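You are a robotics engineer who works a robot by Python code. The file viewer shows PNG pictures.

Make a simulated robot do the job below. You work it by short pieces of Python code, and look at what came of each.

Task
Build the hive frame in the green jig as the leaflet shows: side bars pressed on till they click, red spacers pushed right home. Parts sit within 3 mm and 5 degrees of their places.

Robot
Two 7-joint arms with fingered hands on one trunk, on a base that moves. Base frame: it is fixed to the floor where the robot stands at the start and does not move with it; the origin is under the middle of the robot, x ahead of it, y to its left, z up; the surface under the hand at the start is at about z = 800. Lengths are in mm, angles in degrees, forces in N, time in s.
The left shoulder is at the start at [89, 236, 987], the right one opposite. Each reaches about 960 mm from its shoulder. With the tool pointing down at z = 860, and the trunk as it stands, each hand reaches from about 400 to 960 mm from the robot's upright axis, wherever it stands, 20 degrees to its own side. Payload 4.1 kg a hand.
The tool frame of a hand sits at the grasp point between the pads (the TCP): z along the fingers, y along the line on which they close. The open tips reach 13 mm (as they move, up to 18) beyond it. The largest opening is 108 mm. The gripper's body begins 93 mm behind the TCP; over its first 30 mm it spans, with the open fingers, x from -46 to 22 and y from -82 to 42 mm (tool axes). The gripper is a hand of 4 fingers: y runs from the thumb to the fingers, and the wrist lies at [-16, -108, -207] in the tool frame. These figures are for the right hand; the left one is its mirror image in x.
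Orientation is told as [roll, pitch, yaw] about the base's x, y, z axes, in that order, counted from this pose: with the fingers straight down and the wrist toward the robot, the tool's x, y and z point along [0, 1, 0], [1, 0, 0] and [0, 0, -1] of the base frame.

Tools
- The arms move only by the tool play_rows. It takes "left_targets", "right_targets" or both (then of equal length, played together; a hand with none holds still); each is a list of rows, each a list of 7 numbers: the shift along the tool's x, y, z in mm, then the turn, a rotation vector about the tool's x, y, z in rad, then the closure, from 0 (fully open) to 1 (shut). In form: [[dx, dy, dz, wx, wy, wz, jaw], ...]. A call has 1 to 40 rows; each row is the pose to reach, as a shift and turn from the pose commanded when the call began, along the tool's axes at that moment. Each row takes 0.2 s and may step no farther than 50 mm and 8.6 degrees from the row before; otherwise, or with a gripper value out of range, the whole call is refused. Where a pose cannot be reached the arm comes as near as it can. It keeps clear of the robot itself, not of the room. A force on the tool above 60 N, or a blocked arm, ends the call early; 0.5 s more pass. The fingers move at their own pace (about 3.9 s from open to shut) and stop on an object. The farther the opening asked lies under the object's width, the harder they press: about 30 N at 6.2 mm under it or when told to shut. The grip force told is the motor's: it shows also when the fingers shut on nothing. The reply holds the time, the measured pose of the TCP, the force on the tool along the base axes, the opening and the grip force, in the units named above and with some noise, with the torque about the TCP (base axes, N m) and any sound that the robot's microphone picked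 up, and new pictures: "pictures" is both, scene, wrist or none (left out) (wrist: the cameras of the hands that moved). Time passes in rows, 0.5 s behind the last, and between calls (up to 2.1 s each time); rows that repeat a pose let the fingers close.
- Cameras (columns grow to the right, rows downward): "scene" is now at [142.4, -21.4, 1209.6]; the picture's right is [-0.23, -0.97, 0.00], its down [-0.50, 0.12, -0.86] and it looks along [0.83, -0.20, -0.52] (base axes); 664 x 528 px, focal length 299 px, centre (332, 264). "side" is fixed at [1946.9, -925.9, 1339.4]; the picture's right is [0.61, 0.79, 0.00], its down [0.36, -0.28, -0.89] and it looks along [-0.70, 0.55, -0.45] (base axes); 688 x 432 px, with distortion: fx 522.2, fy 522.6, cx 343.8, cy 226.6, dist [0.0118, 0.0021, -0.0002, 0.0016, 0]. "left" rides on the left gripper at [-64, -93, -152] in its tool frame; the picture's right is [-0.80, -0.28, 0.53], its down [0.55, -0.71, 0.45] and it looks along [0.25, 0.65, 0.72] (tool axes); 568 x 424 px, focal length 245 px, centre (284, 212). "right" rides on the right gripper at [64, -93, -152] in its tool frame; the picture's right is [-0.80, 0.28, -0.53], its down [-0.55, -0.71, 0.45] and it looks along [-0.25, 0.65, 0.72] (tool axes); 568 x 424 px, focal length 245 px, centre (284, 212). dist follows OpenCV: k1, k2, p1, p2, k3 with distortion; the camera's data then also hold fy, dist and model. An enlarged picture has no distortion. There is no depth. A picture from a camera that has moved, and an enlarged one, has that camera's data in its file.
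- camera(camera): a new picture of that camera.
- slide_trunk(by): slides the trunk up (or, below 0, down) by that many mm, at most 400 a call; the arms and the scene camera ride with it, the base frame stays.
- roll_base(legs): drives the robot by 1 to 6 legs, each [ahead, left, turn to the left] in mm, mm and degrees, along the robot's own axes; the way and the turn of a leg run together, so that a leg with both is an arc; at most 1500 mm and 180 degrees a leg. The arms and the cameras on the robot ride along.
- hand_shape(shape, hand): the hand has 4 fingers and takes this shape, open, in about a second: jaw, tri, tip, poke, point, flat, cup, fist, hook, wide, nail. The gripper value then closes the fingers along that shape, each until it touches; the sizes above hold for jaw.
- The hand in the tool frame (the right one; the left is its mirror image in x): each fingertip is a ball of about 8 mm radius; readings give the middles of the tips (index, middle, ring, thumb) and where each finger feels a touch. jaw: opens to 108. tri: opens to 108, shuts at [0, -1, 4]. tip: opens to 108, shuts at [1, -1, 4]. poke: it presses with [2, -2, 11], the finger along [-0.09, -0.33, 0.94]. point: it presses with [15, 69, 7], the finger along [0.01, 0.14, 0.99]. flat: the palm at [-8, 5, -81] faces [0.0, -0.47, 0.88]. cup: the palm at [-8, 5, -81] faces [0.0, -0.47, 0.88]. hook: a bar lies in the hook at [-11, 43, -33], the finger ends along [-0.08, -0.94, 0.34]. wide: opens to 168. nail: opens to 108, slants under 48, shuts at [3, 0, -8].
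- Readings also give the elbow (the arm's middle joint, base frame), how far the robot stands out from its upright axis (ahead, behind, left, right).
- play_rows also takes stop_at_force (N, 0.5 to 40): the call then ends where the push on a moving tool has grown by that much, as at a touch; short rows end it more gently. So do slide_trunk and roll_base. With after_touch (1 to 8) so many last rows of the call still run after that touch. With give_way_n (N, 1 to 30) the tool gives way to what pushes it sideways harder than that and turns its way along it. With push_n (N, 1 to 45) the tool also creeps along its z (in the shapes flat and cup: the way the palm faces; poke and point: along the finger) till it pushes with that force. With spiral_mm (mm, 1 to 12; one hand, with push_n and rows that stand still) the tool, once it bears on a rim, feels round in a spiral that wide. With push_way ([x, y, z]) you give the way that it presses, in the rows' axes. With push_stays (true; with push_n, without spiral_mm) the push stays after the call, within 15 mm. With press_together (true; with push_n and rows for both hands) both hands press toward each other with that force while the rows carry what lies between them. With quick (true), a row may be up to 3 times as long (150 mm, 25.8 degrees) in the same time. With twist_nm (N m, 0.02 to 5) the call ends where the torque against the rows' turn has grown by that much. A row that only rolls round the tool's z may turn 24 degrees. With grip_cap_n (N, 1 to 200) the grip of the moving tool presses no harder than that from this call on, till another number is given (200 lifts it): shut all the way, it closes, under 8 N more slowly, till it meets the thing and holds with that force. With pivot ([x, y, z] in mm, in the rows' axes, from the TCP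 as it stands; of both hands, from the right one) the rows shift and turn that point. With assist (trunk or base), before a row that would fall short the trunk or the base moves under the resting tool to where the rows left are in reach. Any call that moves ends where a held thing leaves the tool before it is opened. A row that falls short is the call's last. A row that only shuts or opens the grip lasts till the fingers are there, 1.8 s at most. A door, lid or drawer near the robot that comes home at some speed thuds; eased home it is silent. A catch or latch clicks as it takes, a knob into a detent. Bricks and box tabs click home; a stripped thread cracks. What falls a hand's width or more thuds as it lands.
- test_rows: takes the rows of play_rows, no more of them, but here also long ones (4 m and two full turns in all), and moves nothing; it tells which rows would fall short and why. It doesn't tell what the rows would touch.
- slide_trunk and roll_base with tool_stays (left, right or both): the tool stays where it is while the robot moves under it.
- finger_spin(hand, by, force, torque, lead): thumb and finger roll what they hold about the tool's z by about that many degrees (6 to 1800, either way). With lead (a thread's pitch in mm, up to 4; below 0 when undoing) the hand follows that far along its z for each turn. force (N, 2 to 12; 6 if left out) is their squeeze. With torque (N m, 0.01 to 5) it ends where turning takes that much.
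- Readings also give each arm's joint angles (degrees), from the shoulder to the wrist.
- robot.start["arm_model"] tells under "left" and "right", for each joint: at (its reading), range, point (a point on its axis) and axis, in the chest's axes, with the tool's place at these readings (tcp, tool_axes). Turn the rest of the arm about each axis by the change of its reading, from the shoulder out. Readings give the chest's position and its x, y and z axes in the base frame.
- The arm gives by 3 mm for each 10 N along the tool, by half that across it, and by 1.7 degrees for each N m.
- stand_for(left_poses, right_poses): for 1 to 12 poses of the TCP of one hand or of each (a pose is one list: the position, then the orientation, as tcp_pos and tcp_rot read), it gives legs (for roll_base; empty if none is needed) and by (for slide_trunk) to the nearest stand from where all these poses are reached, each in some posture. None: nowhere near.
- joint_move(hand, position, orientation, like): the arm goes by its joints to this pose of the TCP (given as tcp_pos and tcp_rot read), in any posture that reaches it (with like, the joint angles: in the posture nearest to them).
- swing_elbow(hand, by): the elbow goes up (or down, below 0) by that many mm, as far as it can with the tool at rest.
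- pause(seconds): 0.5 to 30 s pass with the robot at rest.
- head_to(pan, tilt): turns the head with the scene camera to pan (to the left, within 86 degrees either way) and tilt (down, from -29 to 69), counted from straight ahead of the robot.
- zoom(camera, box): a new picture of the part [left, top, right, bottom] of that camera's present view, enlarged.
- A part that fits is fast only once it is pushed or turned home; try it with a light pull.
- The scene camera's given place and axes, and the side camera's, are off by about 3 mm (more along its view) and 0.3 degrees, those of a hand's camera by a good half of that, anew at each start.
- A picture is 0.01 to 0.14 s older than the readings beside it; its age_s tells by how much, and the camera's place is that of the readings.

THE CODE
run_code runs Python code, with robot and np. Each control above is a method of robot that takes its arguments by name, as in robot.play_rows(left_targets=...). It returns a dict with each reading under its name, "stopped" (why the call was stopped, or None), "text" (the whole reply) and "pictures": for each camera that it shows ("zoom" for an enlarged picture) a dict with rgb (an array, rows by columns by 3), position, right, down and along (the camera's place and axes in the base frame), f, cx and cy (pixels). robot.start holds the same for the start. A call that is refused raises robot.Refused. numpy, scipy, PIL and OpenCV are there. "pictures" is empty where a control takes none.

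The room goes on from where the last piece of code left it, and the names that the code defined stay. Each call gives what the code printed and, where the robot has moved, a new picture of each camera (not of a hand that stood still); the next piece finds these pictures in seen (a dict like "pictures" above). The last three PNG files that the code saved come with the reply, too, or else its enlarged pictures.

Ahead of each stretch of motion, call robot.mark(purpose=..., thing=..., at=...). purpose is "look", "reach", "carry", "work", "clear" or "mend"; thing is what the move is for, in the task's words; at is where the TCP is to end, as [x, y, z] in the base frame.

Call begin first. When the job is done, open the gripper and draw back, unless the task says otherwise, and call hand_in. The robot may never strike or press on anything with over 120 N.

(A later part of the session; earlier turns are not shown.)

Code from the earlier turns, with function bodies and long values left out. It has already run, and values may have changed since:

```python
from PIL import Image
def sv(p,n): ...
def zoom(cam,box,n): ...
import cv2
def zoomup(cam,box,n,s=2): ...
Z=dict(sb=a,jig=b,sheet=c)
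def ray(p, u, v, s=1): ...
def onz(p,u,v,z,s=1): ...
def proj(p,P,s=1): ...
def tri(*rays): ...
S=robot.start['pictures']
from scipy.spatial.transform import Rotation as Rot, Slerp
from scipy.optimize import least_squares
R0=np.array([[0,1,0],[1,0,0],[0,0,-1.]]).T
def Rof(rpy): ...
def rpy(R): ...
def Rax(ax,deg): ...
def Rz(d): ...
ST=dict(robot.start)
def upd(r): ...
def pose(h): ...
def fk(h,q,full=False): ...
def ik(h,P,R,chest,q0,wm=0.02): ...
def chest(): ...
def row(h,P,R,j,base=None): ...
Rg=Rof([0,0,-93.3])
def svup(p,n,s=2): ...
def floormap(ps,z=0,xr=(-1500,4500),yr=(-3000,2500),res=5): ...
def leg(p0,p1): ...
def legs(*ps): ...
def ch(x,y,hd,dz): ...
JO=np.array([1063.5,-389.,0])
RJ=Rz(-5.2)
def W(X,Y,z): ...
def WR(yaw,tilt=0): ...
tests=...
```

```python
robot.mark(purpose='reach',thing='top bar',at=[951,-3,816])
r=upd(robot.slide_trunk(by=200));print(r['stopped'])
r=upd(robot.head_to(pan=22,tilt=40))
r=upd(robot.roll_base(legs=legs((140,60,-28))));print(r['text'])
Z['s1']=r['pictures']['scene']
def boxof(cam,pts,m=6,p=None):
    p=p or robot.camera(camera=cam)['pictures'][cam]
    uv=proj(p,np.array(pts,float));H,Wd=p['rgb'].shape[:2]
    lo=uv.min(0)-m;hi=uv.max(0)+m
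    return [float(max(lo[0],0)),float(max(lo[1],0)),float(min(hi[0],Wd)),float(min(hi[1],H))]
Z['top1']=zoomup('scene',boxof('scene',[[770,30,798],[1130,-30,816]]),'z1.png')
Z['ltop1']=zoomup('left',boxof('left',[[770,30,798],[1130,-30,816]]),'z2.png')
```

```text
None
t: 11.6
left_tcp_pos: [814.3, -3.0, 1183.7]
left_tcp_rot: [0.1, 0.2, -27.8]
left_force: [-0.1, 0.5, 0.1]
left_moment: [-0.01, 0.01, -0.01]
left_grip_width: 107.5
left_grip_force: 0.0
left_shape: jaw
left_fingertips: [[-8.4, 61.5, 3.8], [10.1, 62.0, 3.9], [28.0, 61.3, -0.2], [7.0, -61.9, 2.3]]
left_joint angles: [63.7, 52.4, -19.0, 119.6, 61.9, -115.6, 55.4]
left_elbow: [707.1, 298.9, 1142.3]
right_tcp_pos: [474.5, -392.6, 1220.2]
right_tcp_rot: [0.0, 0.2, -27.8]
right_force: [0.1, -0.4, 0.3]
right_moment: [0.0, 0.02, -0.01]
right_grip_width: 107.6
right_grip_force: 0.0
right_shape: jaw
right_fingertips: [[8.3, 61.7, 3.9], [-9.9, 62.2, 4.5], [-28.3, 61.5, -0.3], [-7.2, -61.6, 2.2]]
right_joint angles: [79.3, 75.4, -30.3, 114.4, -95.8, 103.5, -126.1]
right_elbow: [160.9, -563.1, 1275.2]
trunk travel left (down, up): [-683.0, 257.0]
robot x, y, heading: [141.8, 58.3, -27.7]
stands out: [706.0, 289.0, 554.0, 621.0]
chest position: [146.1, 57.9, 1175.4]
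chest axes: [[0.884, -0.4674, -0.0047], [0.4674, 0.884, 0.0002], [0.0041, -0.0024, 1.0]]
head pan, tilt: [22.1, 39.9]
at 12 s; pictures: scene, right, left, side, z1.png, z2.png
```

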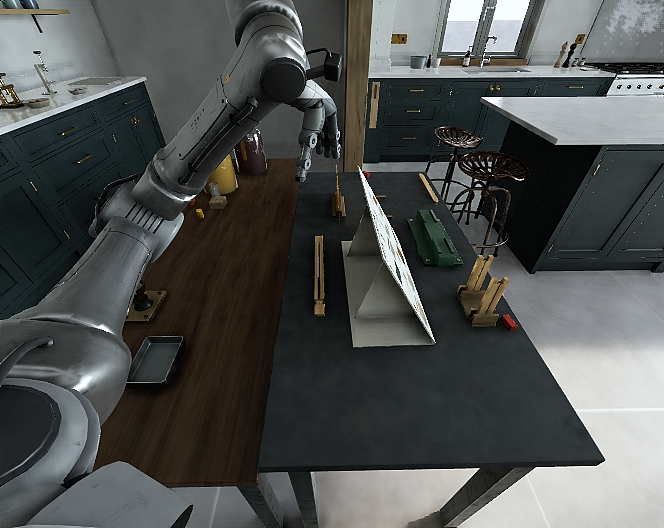

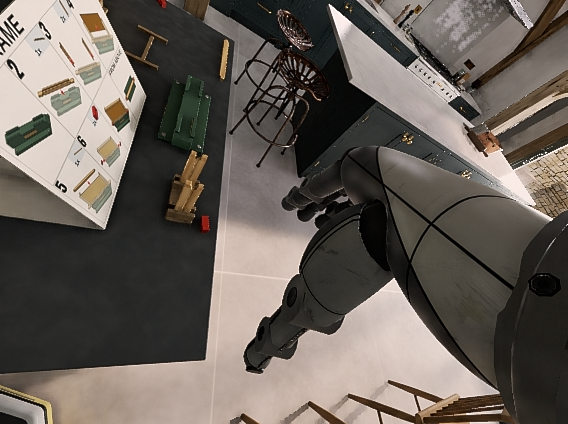

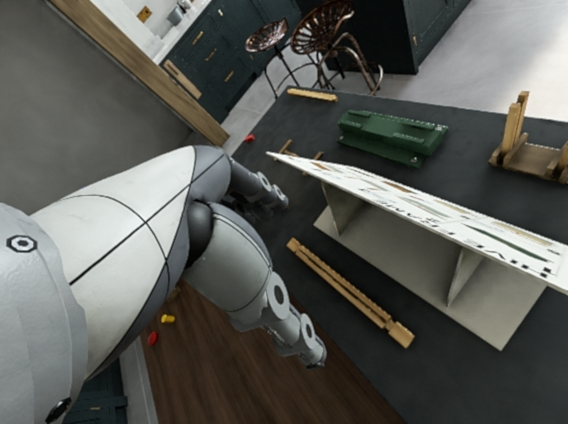

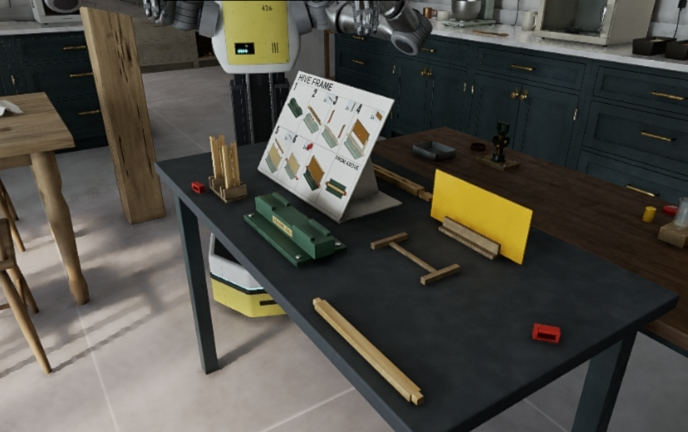

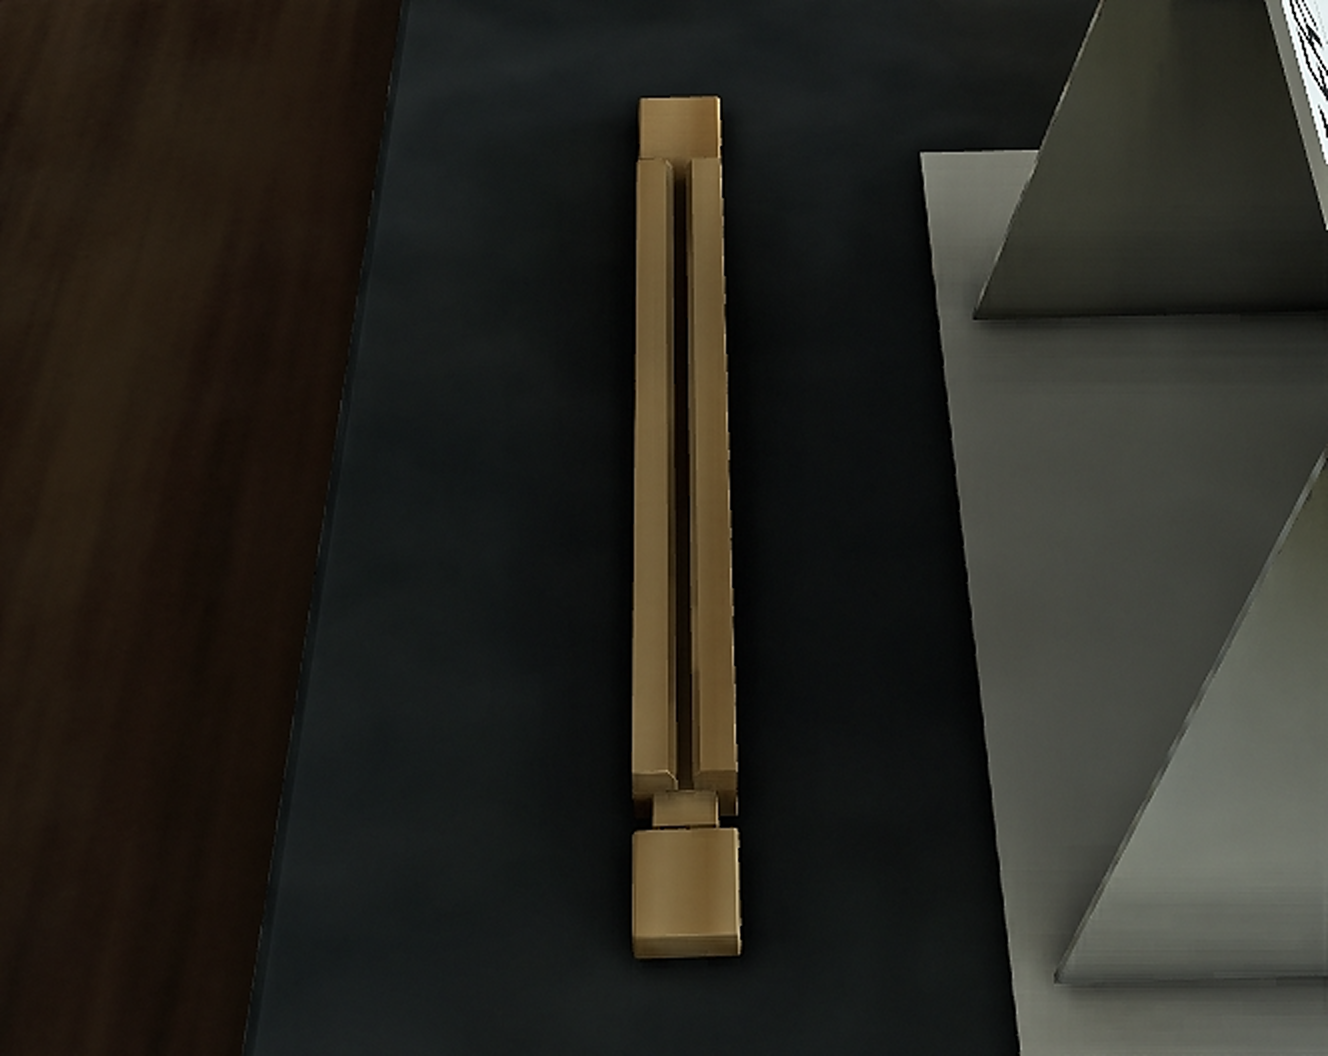

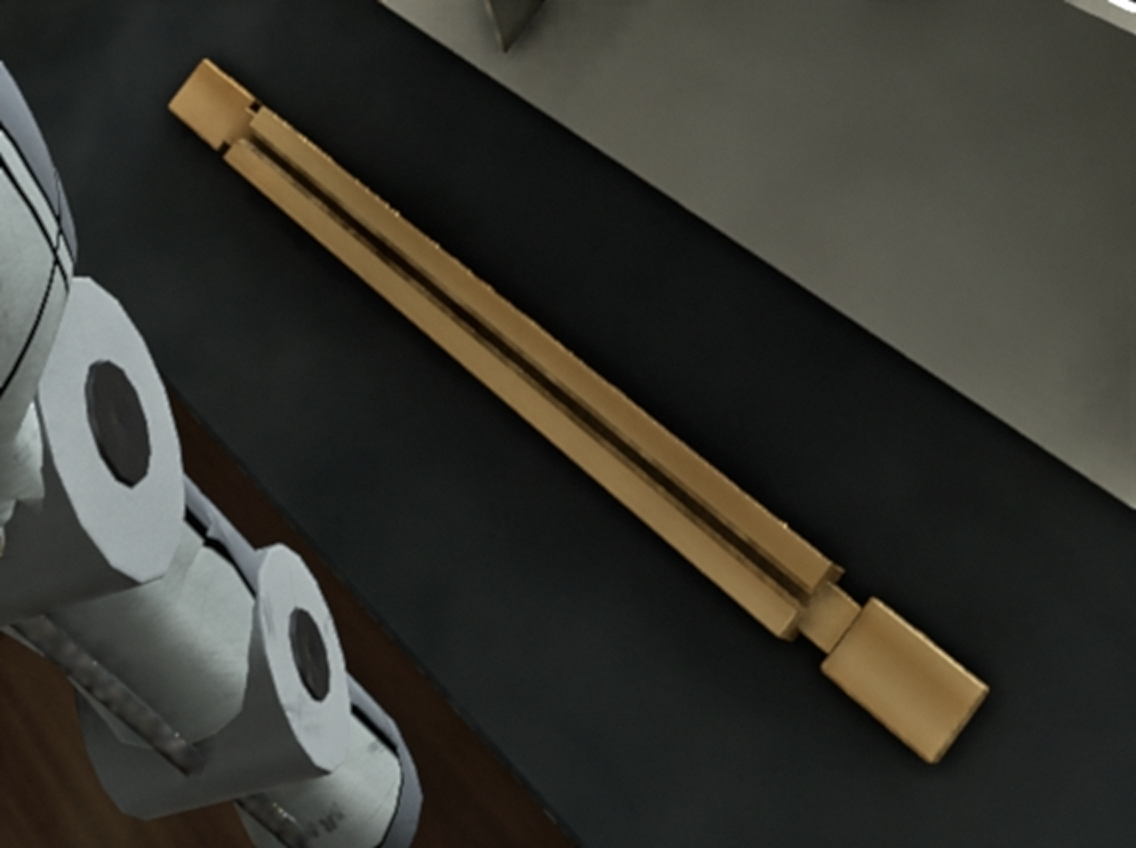

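```python
from scipy.ndimage import map_coordinates, gaussian_filter
from scipy.spatial import ConvexHull
def prism(poly,ax,a,b):
    poly=np.array(poly,float);n=len(poly);o=[i for i in range(3) if i!=ax]
    V=np.zeros((2*n,3));V[:n,o]=poly;V[n:,o]=poly;V[:n,ax]=a;V[n:,ax]=b
    E=[(i,(i+1)%n) for i in range(n)]+[(n+i,n+(i+1)%n) for i in range(n)]+[(i,n+i) for i in range(n)]
    return V,np.array(E)
def box(x0,x1,y0,y1,z0,z1): return prism([(y0,z0),(y1,z0),(y1,z1),(y0,z1)],0,x0,x1)
def lip(x0,x1,yi,yo,z0,z1,c,s,cz=None):
    cz=c if cz is None else cz
    return prism([(s*yi,z0),(s*yo,z0),(s*yo,z1),(s*(yi+c),z1),(s*yi,z1-np.sign(z1-z0)*cz)],0,x0,x1)
PR={}
def setp(pre,**k):
    for a,b in k.items(): PR[pre+'.'+a]=float(b)
class G:
    def __init__(s,pre): s.pre=pre
    def __getattr__(s,a): return PR[s.pre+'.'+a]
setp('T',L=350,Lb=262,w=26,h=18,h0=10,g=4.5,c=2,n=12,wn=16,hn=10,hl=10)
def m_top():
    p=G('T');o=[box(-p.Lb/2,p.Lb/2,-p.w/2,p.w/2,0,p.h0)]
    for s in(1,-1):
        o+=[lip(-p.Lb/2,p.Lb/2,p.g/2,p.w/2,p.h0,p.h,p.c,s),box(s*p.Lb/2,s*(p.Lb/2+p.n),-p.wn/2,p.wn/2,0,p.hn),box(s*(p.Lb/2+p.n),s*p.L/2,-p.w/2,p.w/2,0,p.hl)]
    return o
setp('J',Lp=258,wp=110,hp=10,Lk=276,wk=48,hk=44,r0=50,r1=125,yi=14,yo=23.5,hr=52,c=2.5)
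def m_jig():
    p=G('J');o=[box(-p.Lp/2,p.Lp/2,-p.wp/2,p.wp/2,0,p.hp),box(-p.Lk/2,p.Lk/2,-p.wk/2,p.wk/2,p.hp,p.hk)]
    for s in(1,-1):
        for t in(1,-1): o.append(lip(t*p.r0,t*p.r1,p.yi,p.yo,p.hk,p.hr,p.c,s))
    return o
setp('S',t=10,w=36,H=140,z1=128,z0=10,g=5,tw=3,f=16,c=3,cg=2.5,fb=16,cb=2.5)
def m_side():
    p=G('S');o=[box(-p.tw/2,p.tw/2,-p.g/2,p.g/2,p.z0,p.z1)]
    for s in(1,-1):
        o+=[lip(-p.t/2,p.t/2,p.g/2,p.w/2,p.z0,p.z1,p.cg,s),lip(-p.t/2,p.t/2,p.f/2,p.w/2,p.z1,p.H,p.c,s),lip(-p.t/2,p.t/2,p.fb/2,p.w/2,p.z0,0,p.cb,s)]
    return o
setp('F',L=266,t=2.5,H=116)
def m_sheet():
    p=G('F');return [box(-p.L/2,p.L/2,-p.t/2,p.t/2,0,p.H)]
setp('B',L=284,Lb=262,w=22,h=12,wt=13)
def m_bot():
    p=G('B');return [box(-p.Lb/2,p.Lb/2,-p.w/2,p.w/2,0,p.h)]+[box(s*p.Lb/2,s*p.L/2,-p.wt/2,p.wt/2,0,p.h) for s in(1,-1)]
setp('P',t=16,w=40,h=20,wi=28,hi=11)
def m_sp():
    p=G('P');return [box(-p.t/2,p.t/2,s*p.wi/2,s*p.w/2,-p.h/2,p.h/2) for s in(1,-1)]+[box(-p.t/2,p.t/2,-p.wi/2,p.wi/2,s*p.hi/2,s*p.h/2) for s in(1,-1)]
MOD={}
POS=['x','y','z','rx','ry','rz']
def obj(n,m,*v):
    MOD[n]=m;setp(n,**dict(zip(POS,v)))
def opose(n): return np.array([PR[n+'.'+a] for a in POS[:3]]),Rot.from_euler('xyz',[PR[n+'.'+a] for a in POS[3:]],degrees=True).as_matrix()
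def setpose(n,p,R,m=None): obj(n,m or MOD[n],*p,*Rot.from_matrix(R).as_euler('xyz',degrees=True))
def solids(n):
    p,R=opose(n);return [(V@R.T+p,E) for V,E in MOD[n]()]
def edges(n): return np.concatenate([V[E] for V,E in solids(n)])
for c in('scene','side','left','right'): setp('c'+c,**dict(zip(POS,[0]*6)))
def camof(v):
    R=np.array([v['right'],v['down'],v['along']]).T;p=np.array(v['position'],float)
    dp,dR=opose('c'+v['cam']);p=p+R@dp;R=R@dR
    if v.get('st','')+'.x' in PR:
        dp,dR=opose(v['st']);p=p+R@dp;R=R@dR
    return dict(position=p,right=R[:,0],down=R[:,1],along=R[:,2],f=v['f'],cx=v['cx'],cy=v['cy'])
def visible(o,X,sol,eps=0.15):
    vis=np.ones(len(X),bool);D=o-X;D/=np.linalg.norm(D,axis=1)[:,None]
    for V,E in sol:
        eq=np.unique(ConvexHull(V).equations.round(6),axis=0);a=D@eq[:,:3].T;b=X@eq[:,:3].T+eq[:,3]+eps
        with np.errstate(all='ignore'): t=-b/a
        t0=np.where(a<0,t,-1e9).max(1);t1=np.where(a>0,t,1e9).min(1)
        vis&=~((t1>np.maximum(t0,0)))
    return vis
def samples(v,n,step=4,occ=()):
    c=camof(v);Ed=edges(n);uv=proj(c,Ed);L=np.linalg.norm(uv[:,1]-uv[:,0],axis=1)
    I=[];T=[]
    for i,l in enumerate(L):
        k=int(min(l,3000)/step)
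        if k>=1: I+=[i]*k;T+=list((np.arange(k)+.5)/k)
    I=np.array(I,int);T=np.array(T);X=Ed[I,0]+T[:,None]*(Ed[I,1]-Ed[I,0])
    sol=solids(n)+[s for m in occ if m!=n for s in solids(m)]
    U=proj(c,X);H,Wd=v['rgb'].shape[:2]
    ok=visible(c['position'],X,sol)&(U[:,0]>3)&(U[:,1]>3)&(U[:,0]<Wd-3)&(U[:,1]<H-3)
    d=(uv[:,1]-uv[:,0])/np.maximum(L,1e-6)[:,None];N=np.stack([-d[:,1],d[:,0]],1)[I]
    return I[ok],T[ok],U[ok],N[ok]
def colmask(v,kind):
    k='m'+kind
    if k not in v:
        a=gaussian_filter(v['rgb'].astype(float),(1,1,0));r,g,b=a[...,0],a[...,1],a[...,2]
        m={'wood':(r>b*1.35+6)&(r>g*1.03)&(g>b*1.1),'green':(g>r*1.2+2)&(g>b*1.05),'red':(r>g*1.9+8)}[kind]
        v[k]=cv2.dilate(m.astype(np.uint8),np.ones((5,5)))>0
    return v[k]
KIND={'m_jig':'green','m_sp':'red'}
def measure(v,n,k,occ=(),thr=2.5):
    I,T,U,N=samples(v,n,occ=occ)
    if len(I)==0: return I,T,U,N
    if 'sm' not in v: v['sm']=gaussian_filter(v['rgb'].astype(np.float32),(.7,.7,0))
    s=np.arange(-k-1,k+1.01,.25);Q=U[:,None]+s[None,:,None]*N[:,None];Tg=np.stack([N[:,1],-N[:,0]],1)[:,None]
    pr=sum(np.stack([map_coordinates(v['sm'][...,c],[(Q+a*Tg)[...,1]-.5,(Q+a*Tg)[...,0]-.5],order=1,mode='nearest') for c in range(3)],-1) for a in(-1.5,0,1.5))/3
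    g=np.linalg.norm(pr[:,4:]-pr[:,:-4],axis=2);s=s[2:-2]
    pk=np.zeros_like(g,bool);pk[:,1:-1]=(g[:,1:-1]>=g[:,2:])&(g[:,1:-1]>g[:,:-2])
    sc=np.where(pk,np.sqrt(g)*np.exp(-.5*(s/(.7*k))**2),0);j=sc.argmax(1);ar=np.arange(len(j))
    M=U+s[j,None]*N;H,Wd=v['rgb'].shape[:2]
    ok=(sc[ar,j]>0)&(g[ar,j]>thr*1.7)&colmask(v,KIND.get(MOD[n].__name__,'wood'))[np.clip(M[:,1].astype(int),0,H-1),np.clip(M[:,0].astype(int),0,Wd-1)]
    for (x0,y0,x1,y1) in v.get('skip',[]): ok&=~((M[:,0]*2>x0)&(M[:,0]*2<x1)&(M[:,1]*2>y0)&(M[:,1]*2<y1))
    return I[ok],T[ok],M[ok],N[ok]
PRIOR={}
for c,(a,b) in dict(scene=(3,.3),side=(3,.3),left=(1.7,.17),right=(1.7,.17)).items():
    for i,k in enumerate(POS): PRIOR['c'+c+'.'+k]=(0,(a*(1.5 if i==2 else 1)) if i<3 else b)
def ex(*fr):
    o=[]
    for f in fr:
        if ':' in f: a,b=f.split(':');o+=[a+'.'+k for k in b.split(',')]
        else: o+=[k for k in PR if k.startswith(f+'.')]
    return o
def fit(pairs,free,ks=(8,4,2,2),occ=(),sig=1.5,quiet=False,extra=None,soft=5.):
    x00=np.array([PR[k] for k in free])
    for k in ks:
        ms=[(v,n,measure(v,n,k,occ)) for v,n in pairs]
        def res(x,split=False):
            for a,b in zip(free,x): PR[a]=float(b)
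            Ed={n:edges(n) for n in set(n for v,n in pairs)};out=[]
            for v,n,(I,T,M,N) in ms:
                E=Ed[n];X=E[I,0]+T[:,None]*(E[I,1]-E[I,0]);out.append(((proj(camof(v),X)-M)*N).sum(1))
            if split: return out
            r=np.concatenate(out);c=max(.6,k/3);r=np.sign(r)*c*np.sqrt(np.log1p((r/c)**2))/sig
            pr=[(PR[a]-PRIOR[a][0])/PRIOR[a][1] if a in PRIOR else (PR[a]-b)/soft for a,b in zip(free,x00)]
            return np.r_[r,pr,extra() if extra else []]
        x0=np.array([PR[a] for a in free])
        s=least_squares(lambda d:res(x0+d-1),np.ones(len(x0)),diff_step=1e-4,max_nfev=12,x_scale='jac');out=res(x0+s.x-1,True)
    if not quiet:
        print(' '.join(f"{v['cam']}/{n}:{len(r)}:{np.median(abs(r)) if len(r) else 0:.2f}" for (v,n,_),r in zip(ms,out)))
        sd=np.sqrt(np.diag(np.linalg.pinv(s.jac.T@s.jac)));print(', '.join(f'{a}={PR[a]:.2f}({e:.2f})' for a,e in zip(free,sd)))
def over(v,ns,fn=None,s=2):
    im=cv2.resize(v['rgb'],None,fx=s,fy=s,interpolation=cv2.INTER_CUBIC)
    for n in ns:
        for u in samples(v,n,step=3,occ=ns)[2]: cv2.circle(im,tuple(((u*s-.5)*16).round().astype(int)),10,(0,255,255),-1,cv2.LINE_AA,4)
    if fn: Image.fromarray(im).save(fn)
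    return im
def tile(ims,fn,cols=2,w=760):
    ims=[cv2.resize(i,(w,int(i.shape[0]*w/i.shape[1])),interpolation=cv2.INTER_AREA) for i in ims];h=max(i.shape[0] for i in ims)
    o=np.zeros((h*((len(ims)+cols-1)//cols),w*cols,3),np.uint8)
    for k,i in enumerate(ims): o[k//cols*h:k//cols*h+i.shape[0],k%cols*w:k%cols*w+w]=i
    Image.fromarray(o).save(fn)
def view(cam,pts,m=6):
    if isinstance(pts,str): pts=edges(pts).reshape(-1,3)
    b=boxof(cam,pts,m)
    if b[2]-b[0]<4 or b[3]-b[1]<4: return None
    v=robot.zoom(camera=cam,box=b)['pictures']['zoom'];v['cam']=cam;v['t']=ST['t'];return v
obj('top',m_top,951.5,-2.7,798,0,0,-3.35);obj('jig',m_jig,1063.5,-389,799,0,0,-5.2)
obj('sA',m_side,724,-389,805,0,0,-5);obj('sB',m_side,790,-395,805,0,0,-5)
obj('sheet',m_sheet,1322,-86,804,0,0,-3.5);obj('bot',m_bot,1452,-513,798,0,0,-4.7)
obj('p1',m_sp,702,-450,809,0,0,86);obj('p2',m_sp,1610,-253,809,0,0,-50)
for k,c in dict(sb='side',jig='side',sheet='side',bot='side',sp2='side',top='scene',scjig='scene',ltop='left',rjig='right',top1='scene',ltop1='left').items(): Z[k]['cam']=c
V1={}
for c in('scene','left','right'):
    for n in('jig','bot','p2'): V1[c,n]=view(c,n)
    V1[c,'rack']=view(c,np.concatenate([edges(n).reshape(-1,3) for n in('sA','sB','p1')]))
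V1['scene','sheet']=view('scene','sheet')
print([ (V1['left',n]['position'],V1['left',n]['along']*1000) for n in('jig','bot','p2')])
tp=[(Z[k],'top') for k in('top','ltop','top1','ltop1')]
for v,n in tp:
    obj('top',m_top,951.5,-2.7,798,0,0,-3.35);fit([(v,n)],ex('top:x,y,rz'),ks=(16,8,4,2))
tile([over(v,['top']) for v,n in tp],'z1.png')
tile([over(V1[c,'jig'],['jig']) for c in('scene','left','right')]+[over(Z['jig'],['jig'])],'z2.png')
tile([over(V1[c,'rack'],['sA','sB','p1']) for c in('scene','left','right')]+[over(Z['sb'],['sA','sB','p1'])],'z3.png')
```

```text
[(array([ 701.8,  -16.2, 1336.4]), array([ 689.1,  -81.4, -720.1])), (array([ 701.8,  -16.2, 1336.4]), array([ 689.1,  -81.4, -720.1])), (array([ 701.8,  -16.2, 1336.4]), array([ 689.1,  -81.4, -720.1]))]
scene/top:795:0.42
top.x=953.52(0.20), top.y=-3.00(0.04), top.rz=-3.52(0.02)
left/top:942:0.75
top.x=951.84(0.10), top.y=-3.02(0.04), top.rz=-3.69(0.02)
scene/top:1057:0.29
top.x=952.99(0.14), top.y=-2.57(0.03), top.rz=-3.53(0.02)
left/top:1043:0.42
top.x=952.05(0.13), top.y=-2.43(0.04), top.rz=-3.64(0.03)
at 12 s; pictures: z1.png, z2.png, z3.png
```

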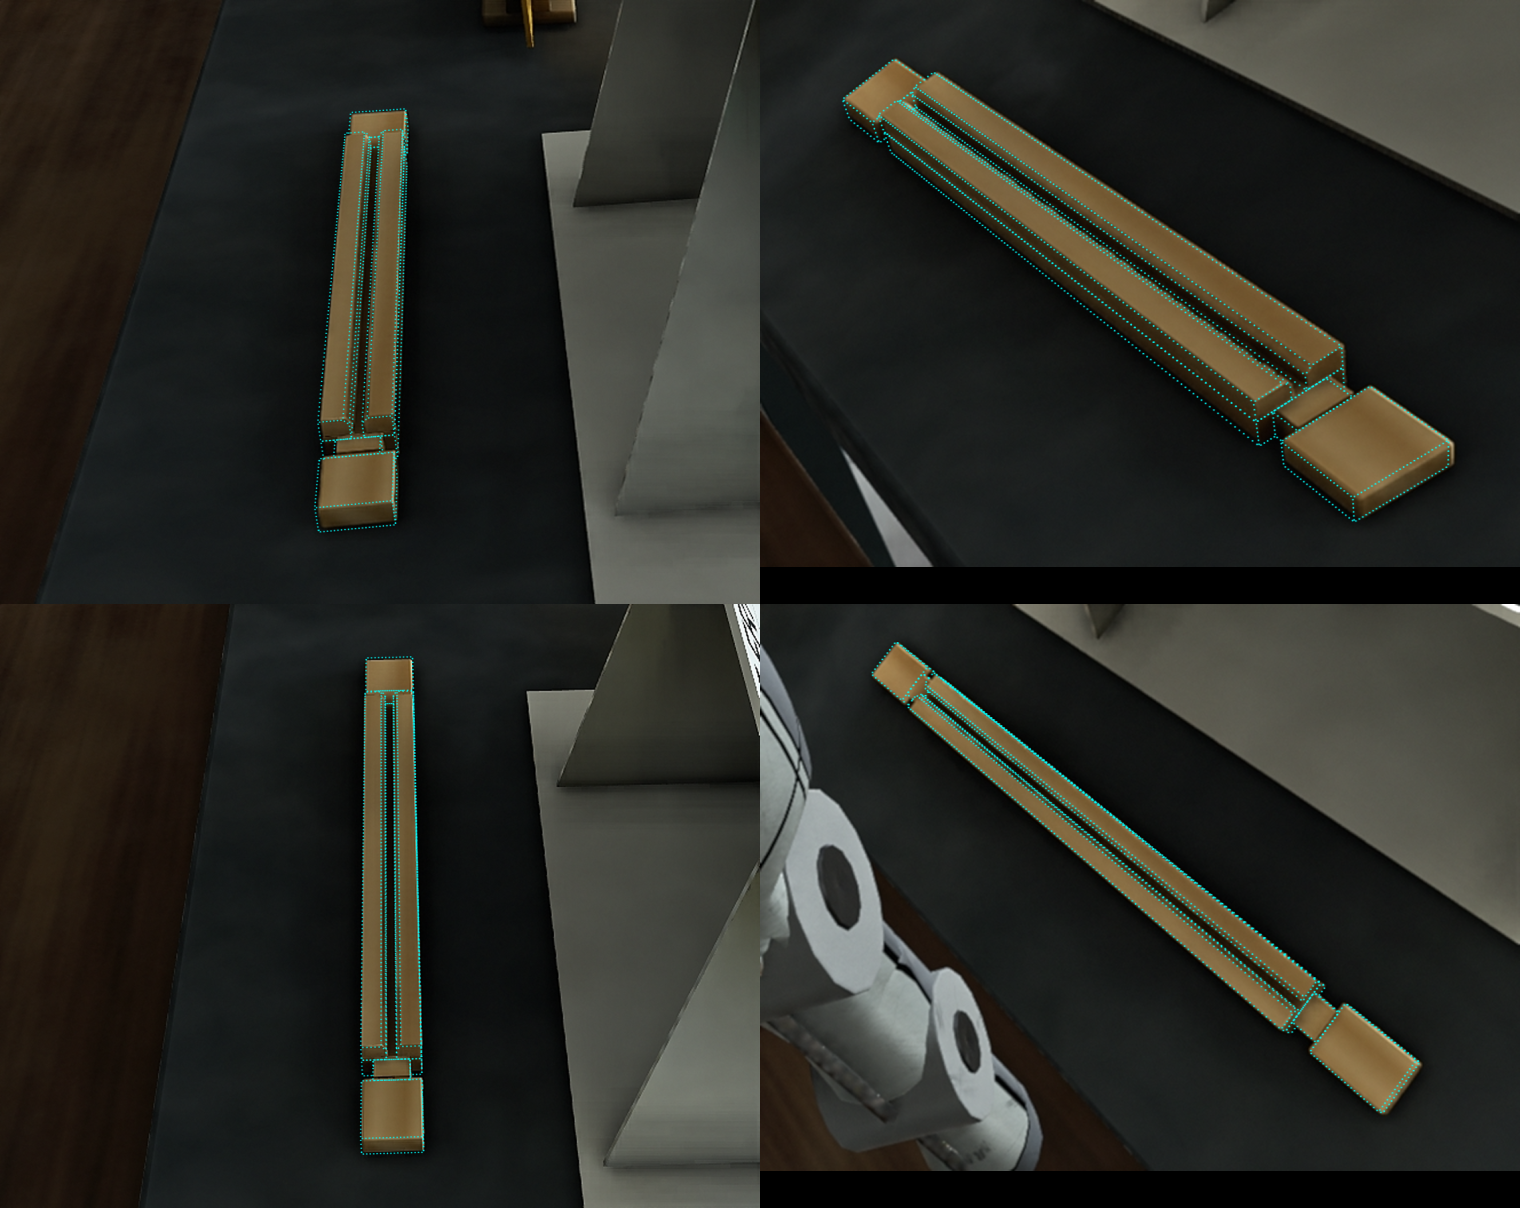

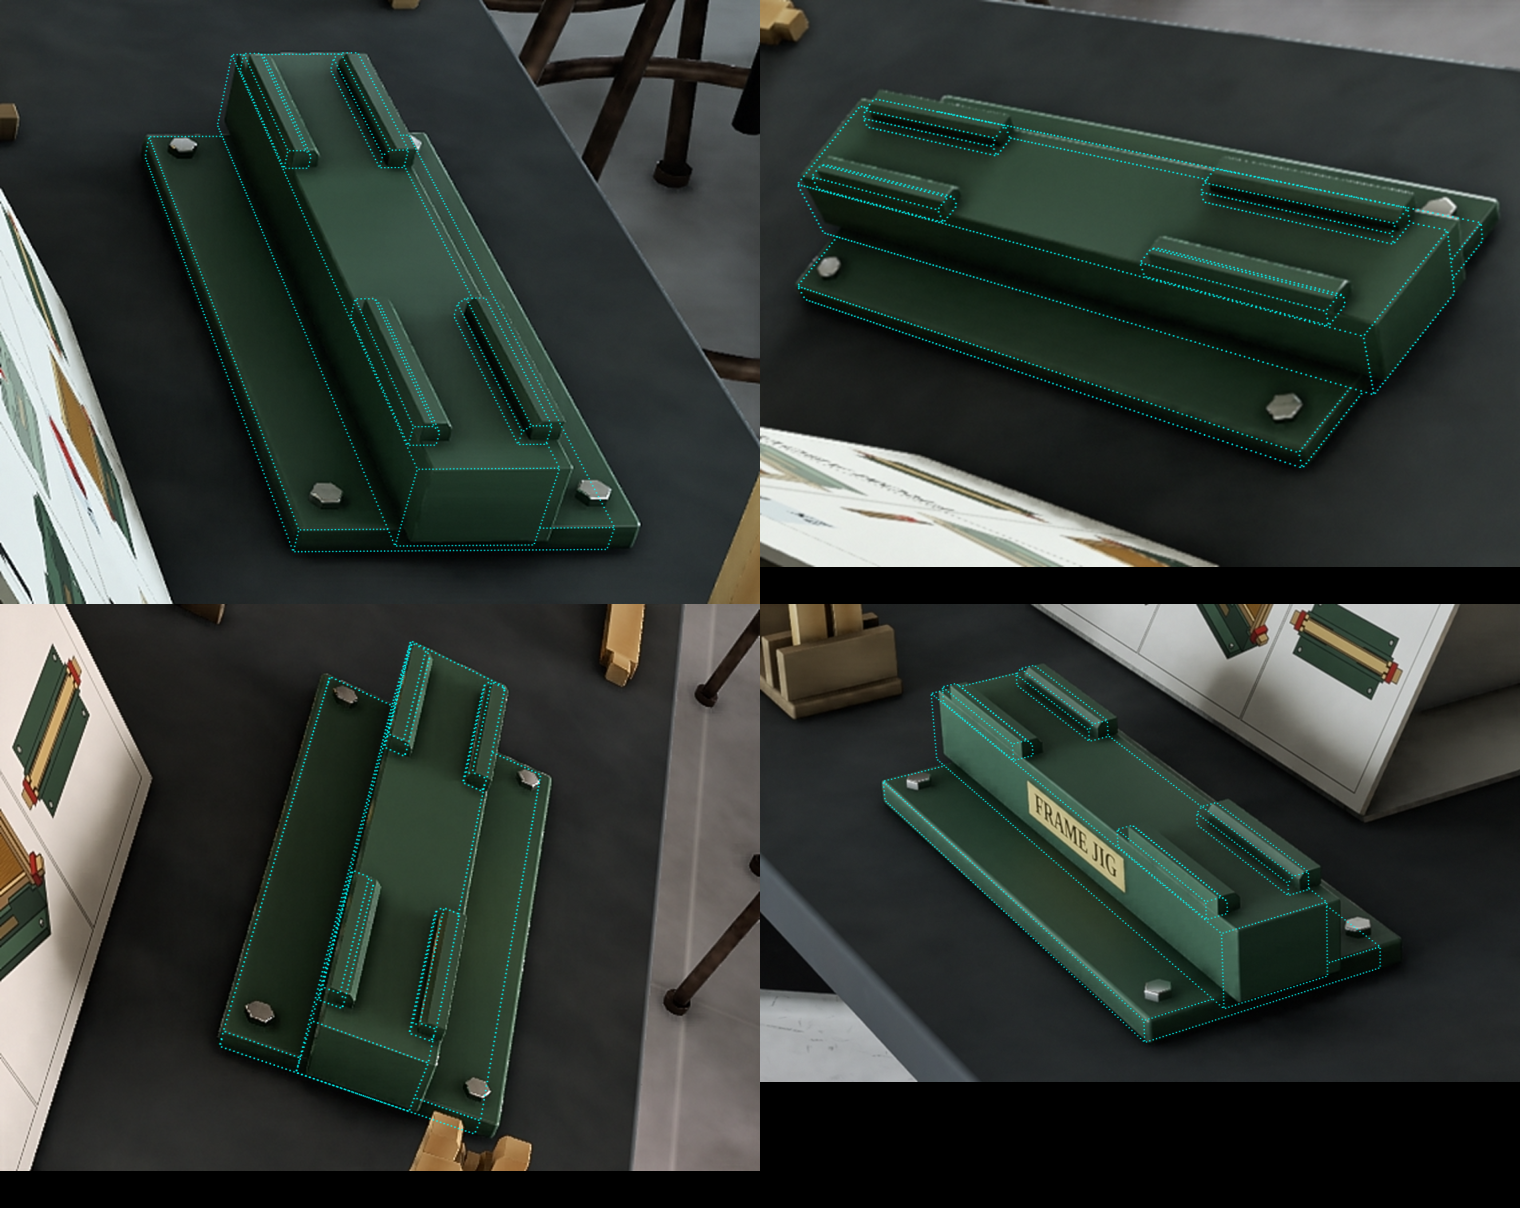

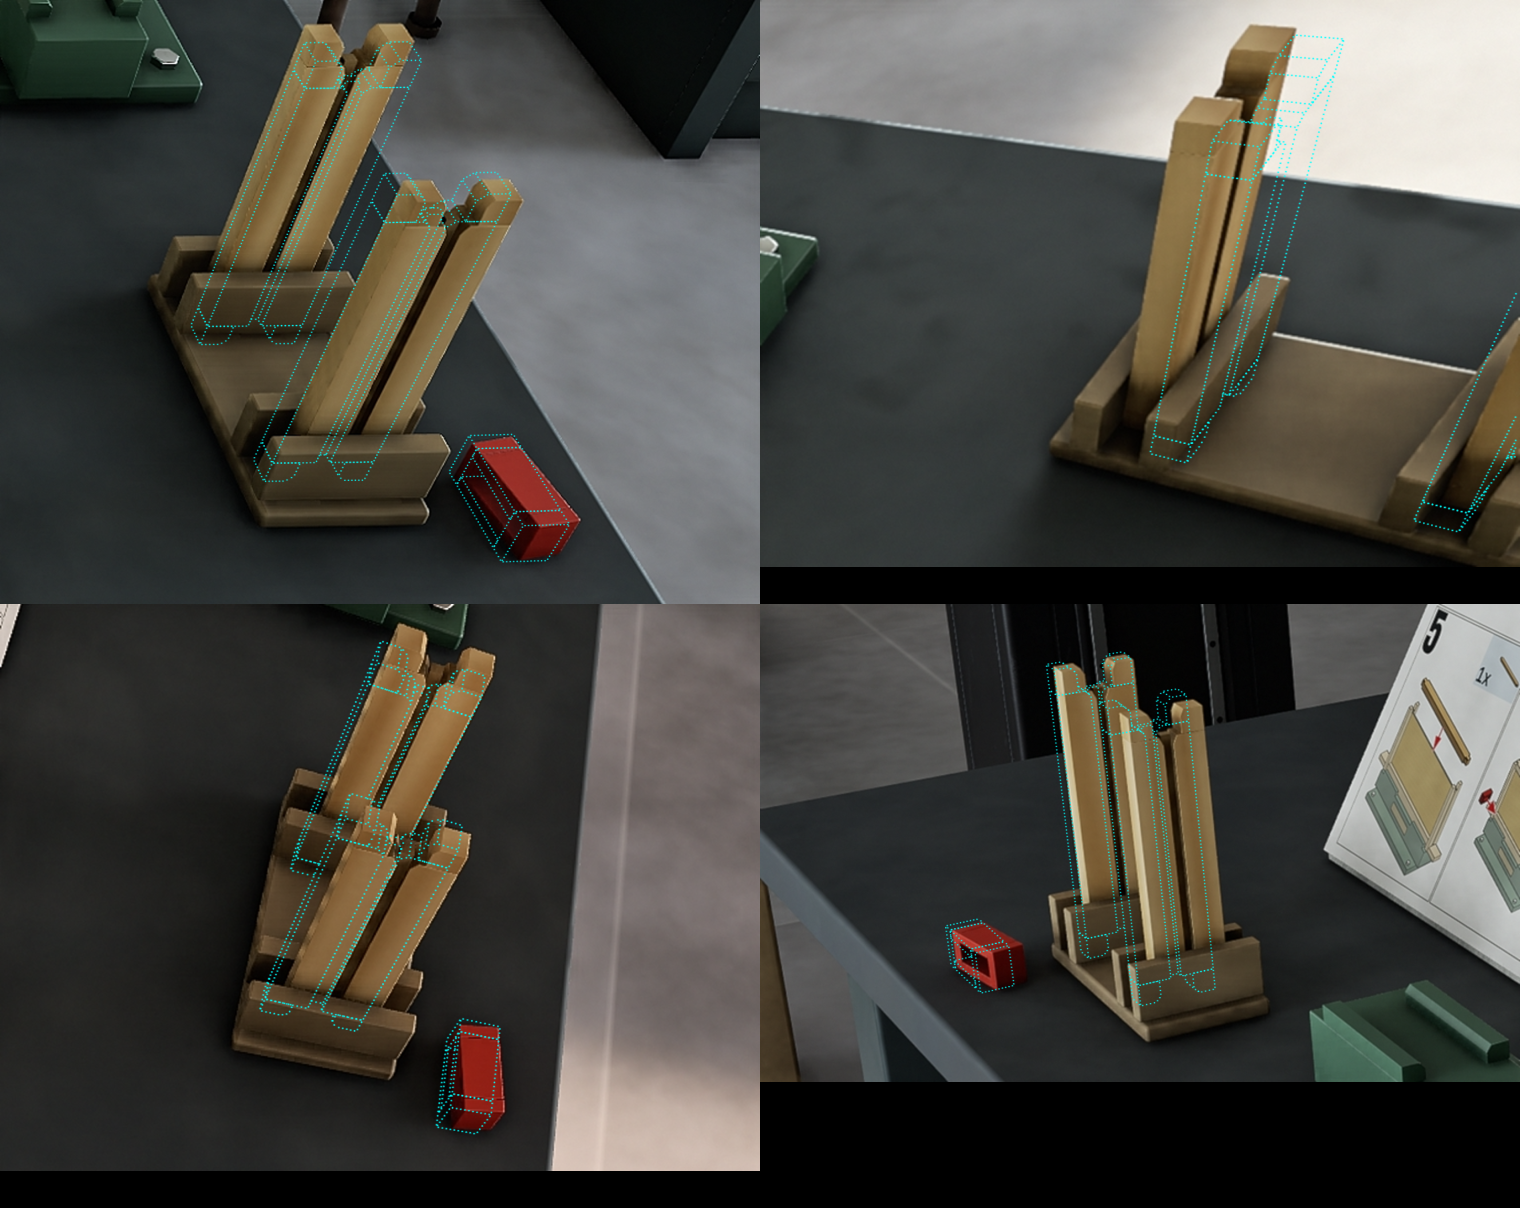

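```python
import time
setp('J',wp=120)
def stv(v,name,a=.3,b=.03):
    v['st']=name
    if name+'.x' not in PR: setp(name,**dict(zip(POS,[0]*6)))
    for i,k in enumerate(POS): PRIOR[name+'.'+k]=(0,a if i<3 else b)
def align(v,n,ks=(20,12,8,4,2),occ=()):
    # temporary image-only alignment
    nm='tmp%d'%id(v);stv(v,nm,5,1);fit([(v,n)],ex(nm+':rx,ry'),ks=ks,quiet=True,occ=occ)
def joint(pairs,free,**k):
    # first pass: measure under temporary alignments, then drop them
    ms={}
    for v,n in pairs:
        old=v.get('st');align(v,n,occ=k.get('occ',()),ks=k.get('aks',(20,12,8,4,2)));ms[id(v),n]=measure(v,n,4,k.get('occ',()))
        for a in POS: PR.pop(v['st']+'.'+a)
        v.pop('st')
        if old: v['st']=old
    k.pop('aks',None)
    global measure
    m0=measure
    try:
        measure=lambda v,n,kk,occ=(): ms[id(v),n]
        fit(pairs,free,**{**k,'ks':(30,6,3),'quiet':True})
    finally: measure=m0
    fit(pairs,free,**{'ks':(4,3,2),**k})
```

```text
Traceback (most recent call last):
  File "code17", line 19
SyntaxError: name 'measure' is used prior to global declaration
at 12 s; pictures: none, as the robot has not moved
```

```python
import time
setp('J',wp=120)
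def stv(v,name,a=.3,b=.03):
    v['st']=name
    if name+'.x' not in PR: setp(name,**dict(zip(POS,[0]*6)))
    for i,k in enumerate(POS): PRIOR[name+'.'+k]=(0,a if i<3 else b)
def align(v,n,ks=(20,12,8,4,2),occ=()):
    nm='tmp%d'%id(v);stv(v,nm,5,1);fit([(v,n)],ex(nm+':rx,ry'),ks=ks,quiet=True,occ=occ)
def joint(pairs,free,aks=(20,12,8,4,2),**k):
    global measure
    ms={}
    for v,n in pairs:
        old=v.get('st');align(v,n,occ=k.get('occ',()),ks=aks);ms[id(v),n]=measure(v,n,4,k.get('occ',()))
        for a in POS: PR.pop(v['st']+'.'+a)
        v.pop('st')
        if old: v['st']=old
    m0=measure
    try:
        measure=lambda v,n,kk,occ=(): ms[id(v),n]
        fit(pairs,free,**{**k,'ks':(30,4),'quiet':True})
    finally: measure=m0
    fit(pairs,free,**{'ks':(4,3,2),**k})
t0=time.time()
setp('jig',y=-392)
Z['rjig']['skip']=[(330,650,1136,848),(520,510,1136,848)]
jp=[(V1[c,'jig'],'jig') for c in('scene','left','right')]+[(Z[k],'jig') for k in('jig','scjig','rjig')]
setp('cside',ry=-.3)
joint(jp+tp,ex('J','T','jig:x,y,z,rz','top:x,y,z,rz','cscene','cleft','cright','cside'))
print(time.time()-t0)
tile([over(v,[n]) for v,n in tp],'z1.png');tile([over(v,[n]) for v,n in jp[:4]],'z2.png')
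```

```text
scene/jig:974:0.39 left/jig:938:0.31 right/jig:770:0.30 side/jig:882:0.27 scene/jig:383:0.32 right/jig:323:0.30 scene/top:847:0.44 left/top:979:0.42 scene/top:1064:0.25 left/top:1057:0.25
J.Lp=259.86(0.30), J.wp=119.80(0.10), J.hp=10.42(0.16), J.Lk=278.16(0.30), J.wk=47.65(0.09), J.hk=43.89(0.17), J.r0=50.09(0.15), J.r1=123.95(0.17), J.yi=13.43(0.04), J.yo=24.09(0.05), J.hr=51.80(0.16), J.c=2.70(0.05), T.L=350.72(0.40), T.Lb=259.63(0.37), T.w=26.22(0.05), T.h=16.20(0.14), T.h0=9.48(0.18), T.g=3.80(0.06), T.c=2.06(0.04), T.n=11.33(0.17), T.wn=16.38(0.28), T.hn=8.15(0.21), T.hl=7.85(0.15), jig.x=1063.99(0.64), jig.y=-390.06(0.75), jig.z=800.90(0.97), jig.rz=-4.66(0.04), top.x=951.58(0.65), top.y=-0.14(0.65), top.z=799.34(1.02), top.rz=-3.40(0.05), cscene.x=-1.88(0.72), cscene.y=1.75(1.02), cscene.z=-0.99(0.72), cscene.rx=0.12(0.03), cscene.ry=-0.03(0.04), cscene.rz=-0.19(0.04), cleft.x=-1.53(0.93), cleft.y=-0.08(0.72), cleft.z=0.74(0.69), cleft.rx=-0.19(0.04), cleft.ry=-0.02(0.06), cleft.rz=-0.11(0.03), cright.x=-0.91(0.82), cright.y=-0.39(0.86), cright.z=0.19(0.78), cright.rx=0.11(0.05), cright.ry=0.00(0.05), cright.rz=0.02(0.04), cside.x=-4.93(1.70), cside.y=-1.73(1.48), cside.z=-9.81(1.72), cside.rx=-0.10(0.07), cside.ry=0.02(0.07), cside.rz=-0.04(0.08)
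5.560590982437134
at 12 s; pictures: z1.png, z2.png
```

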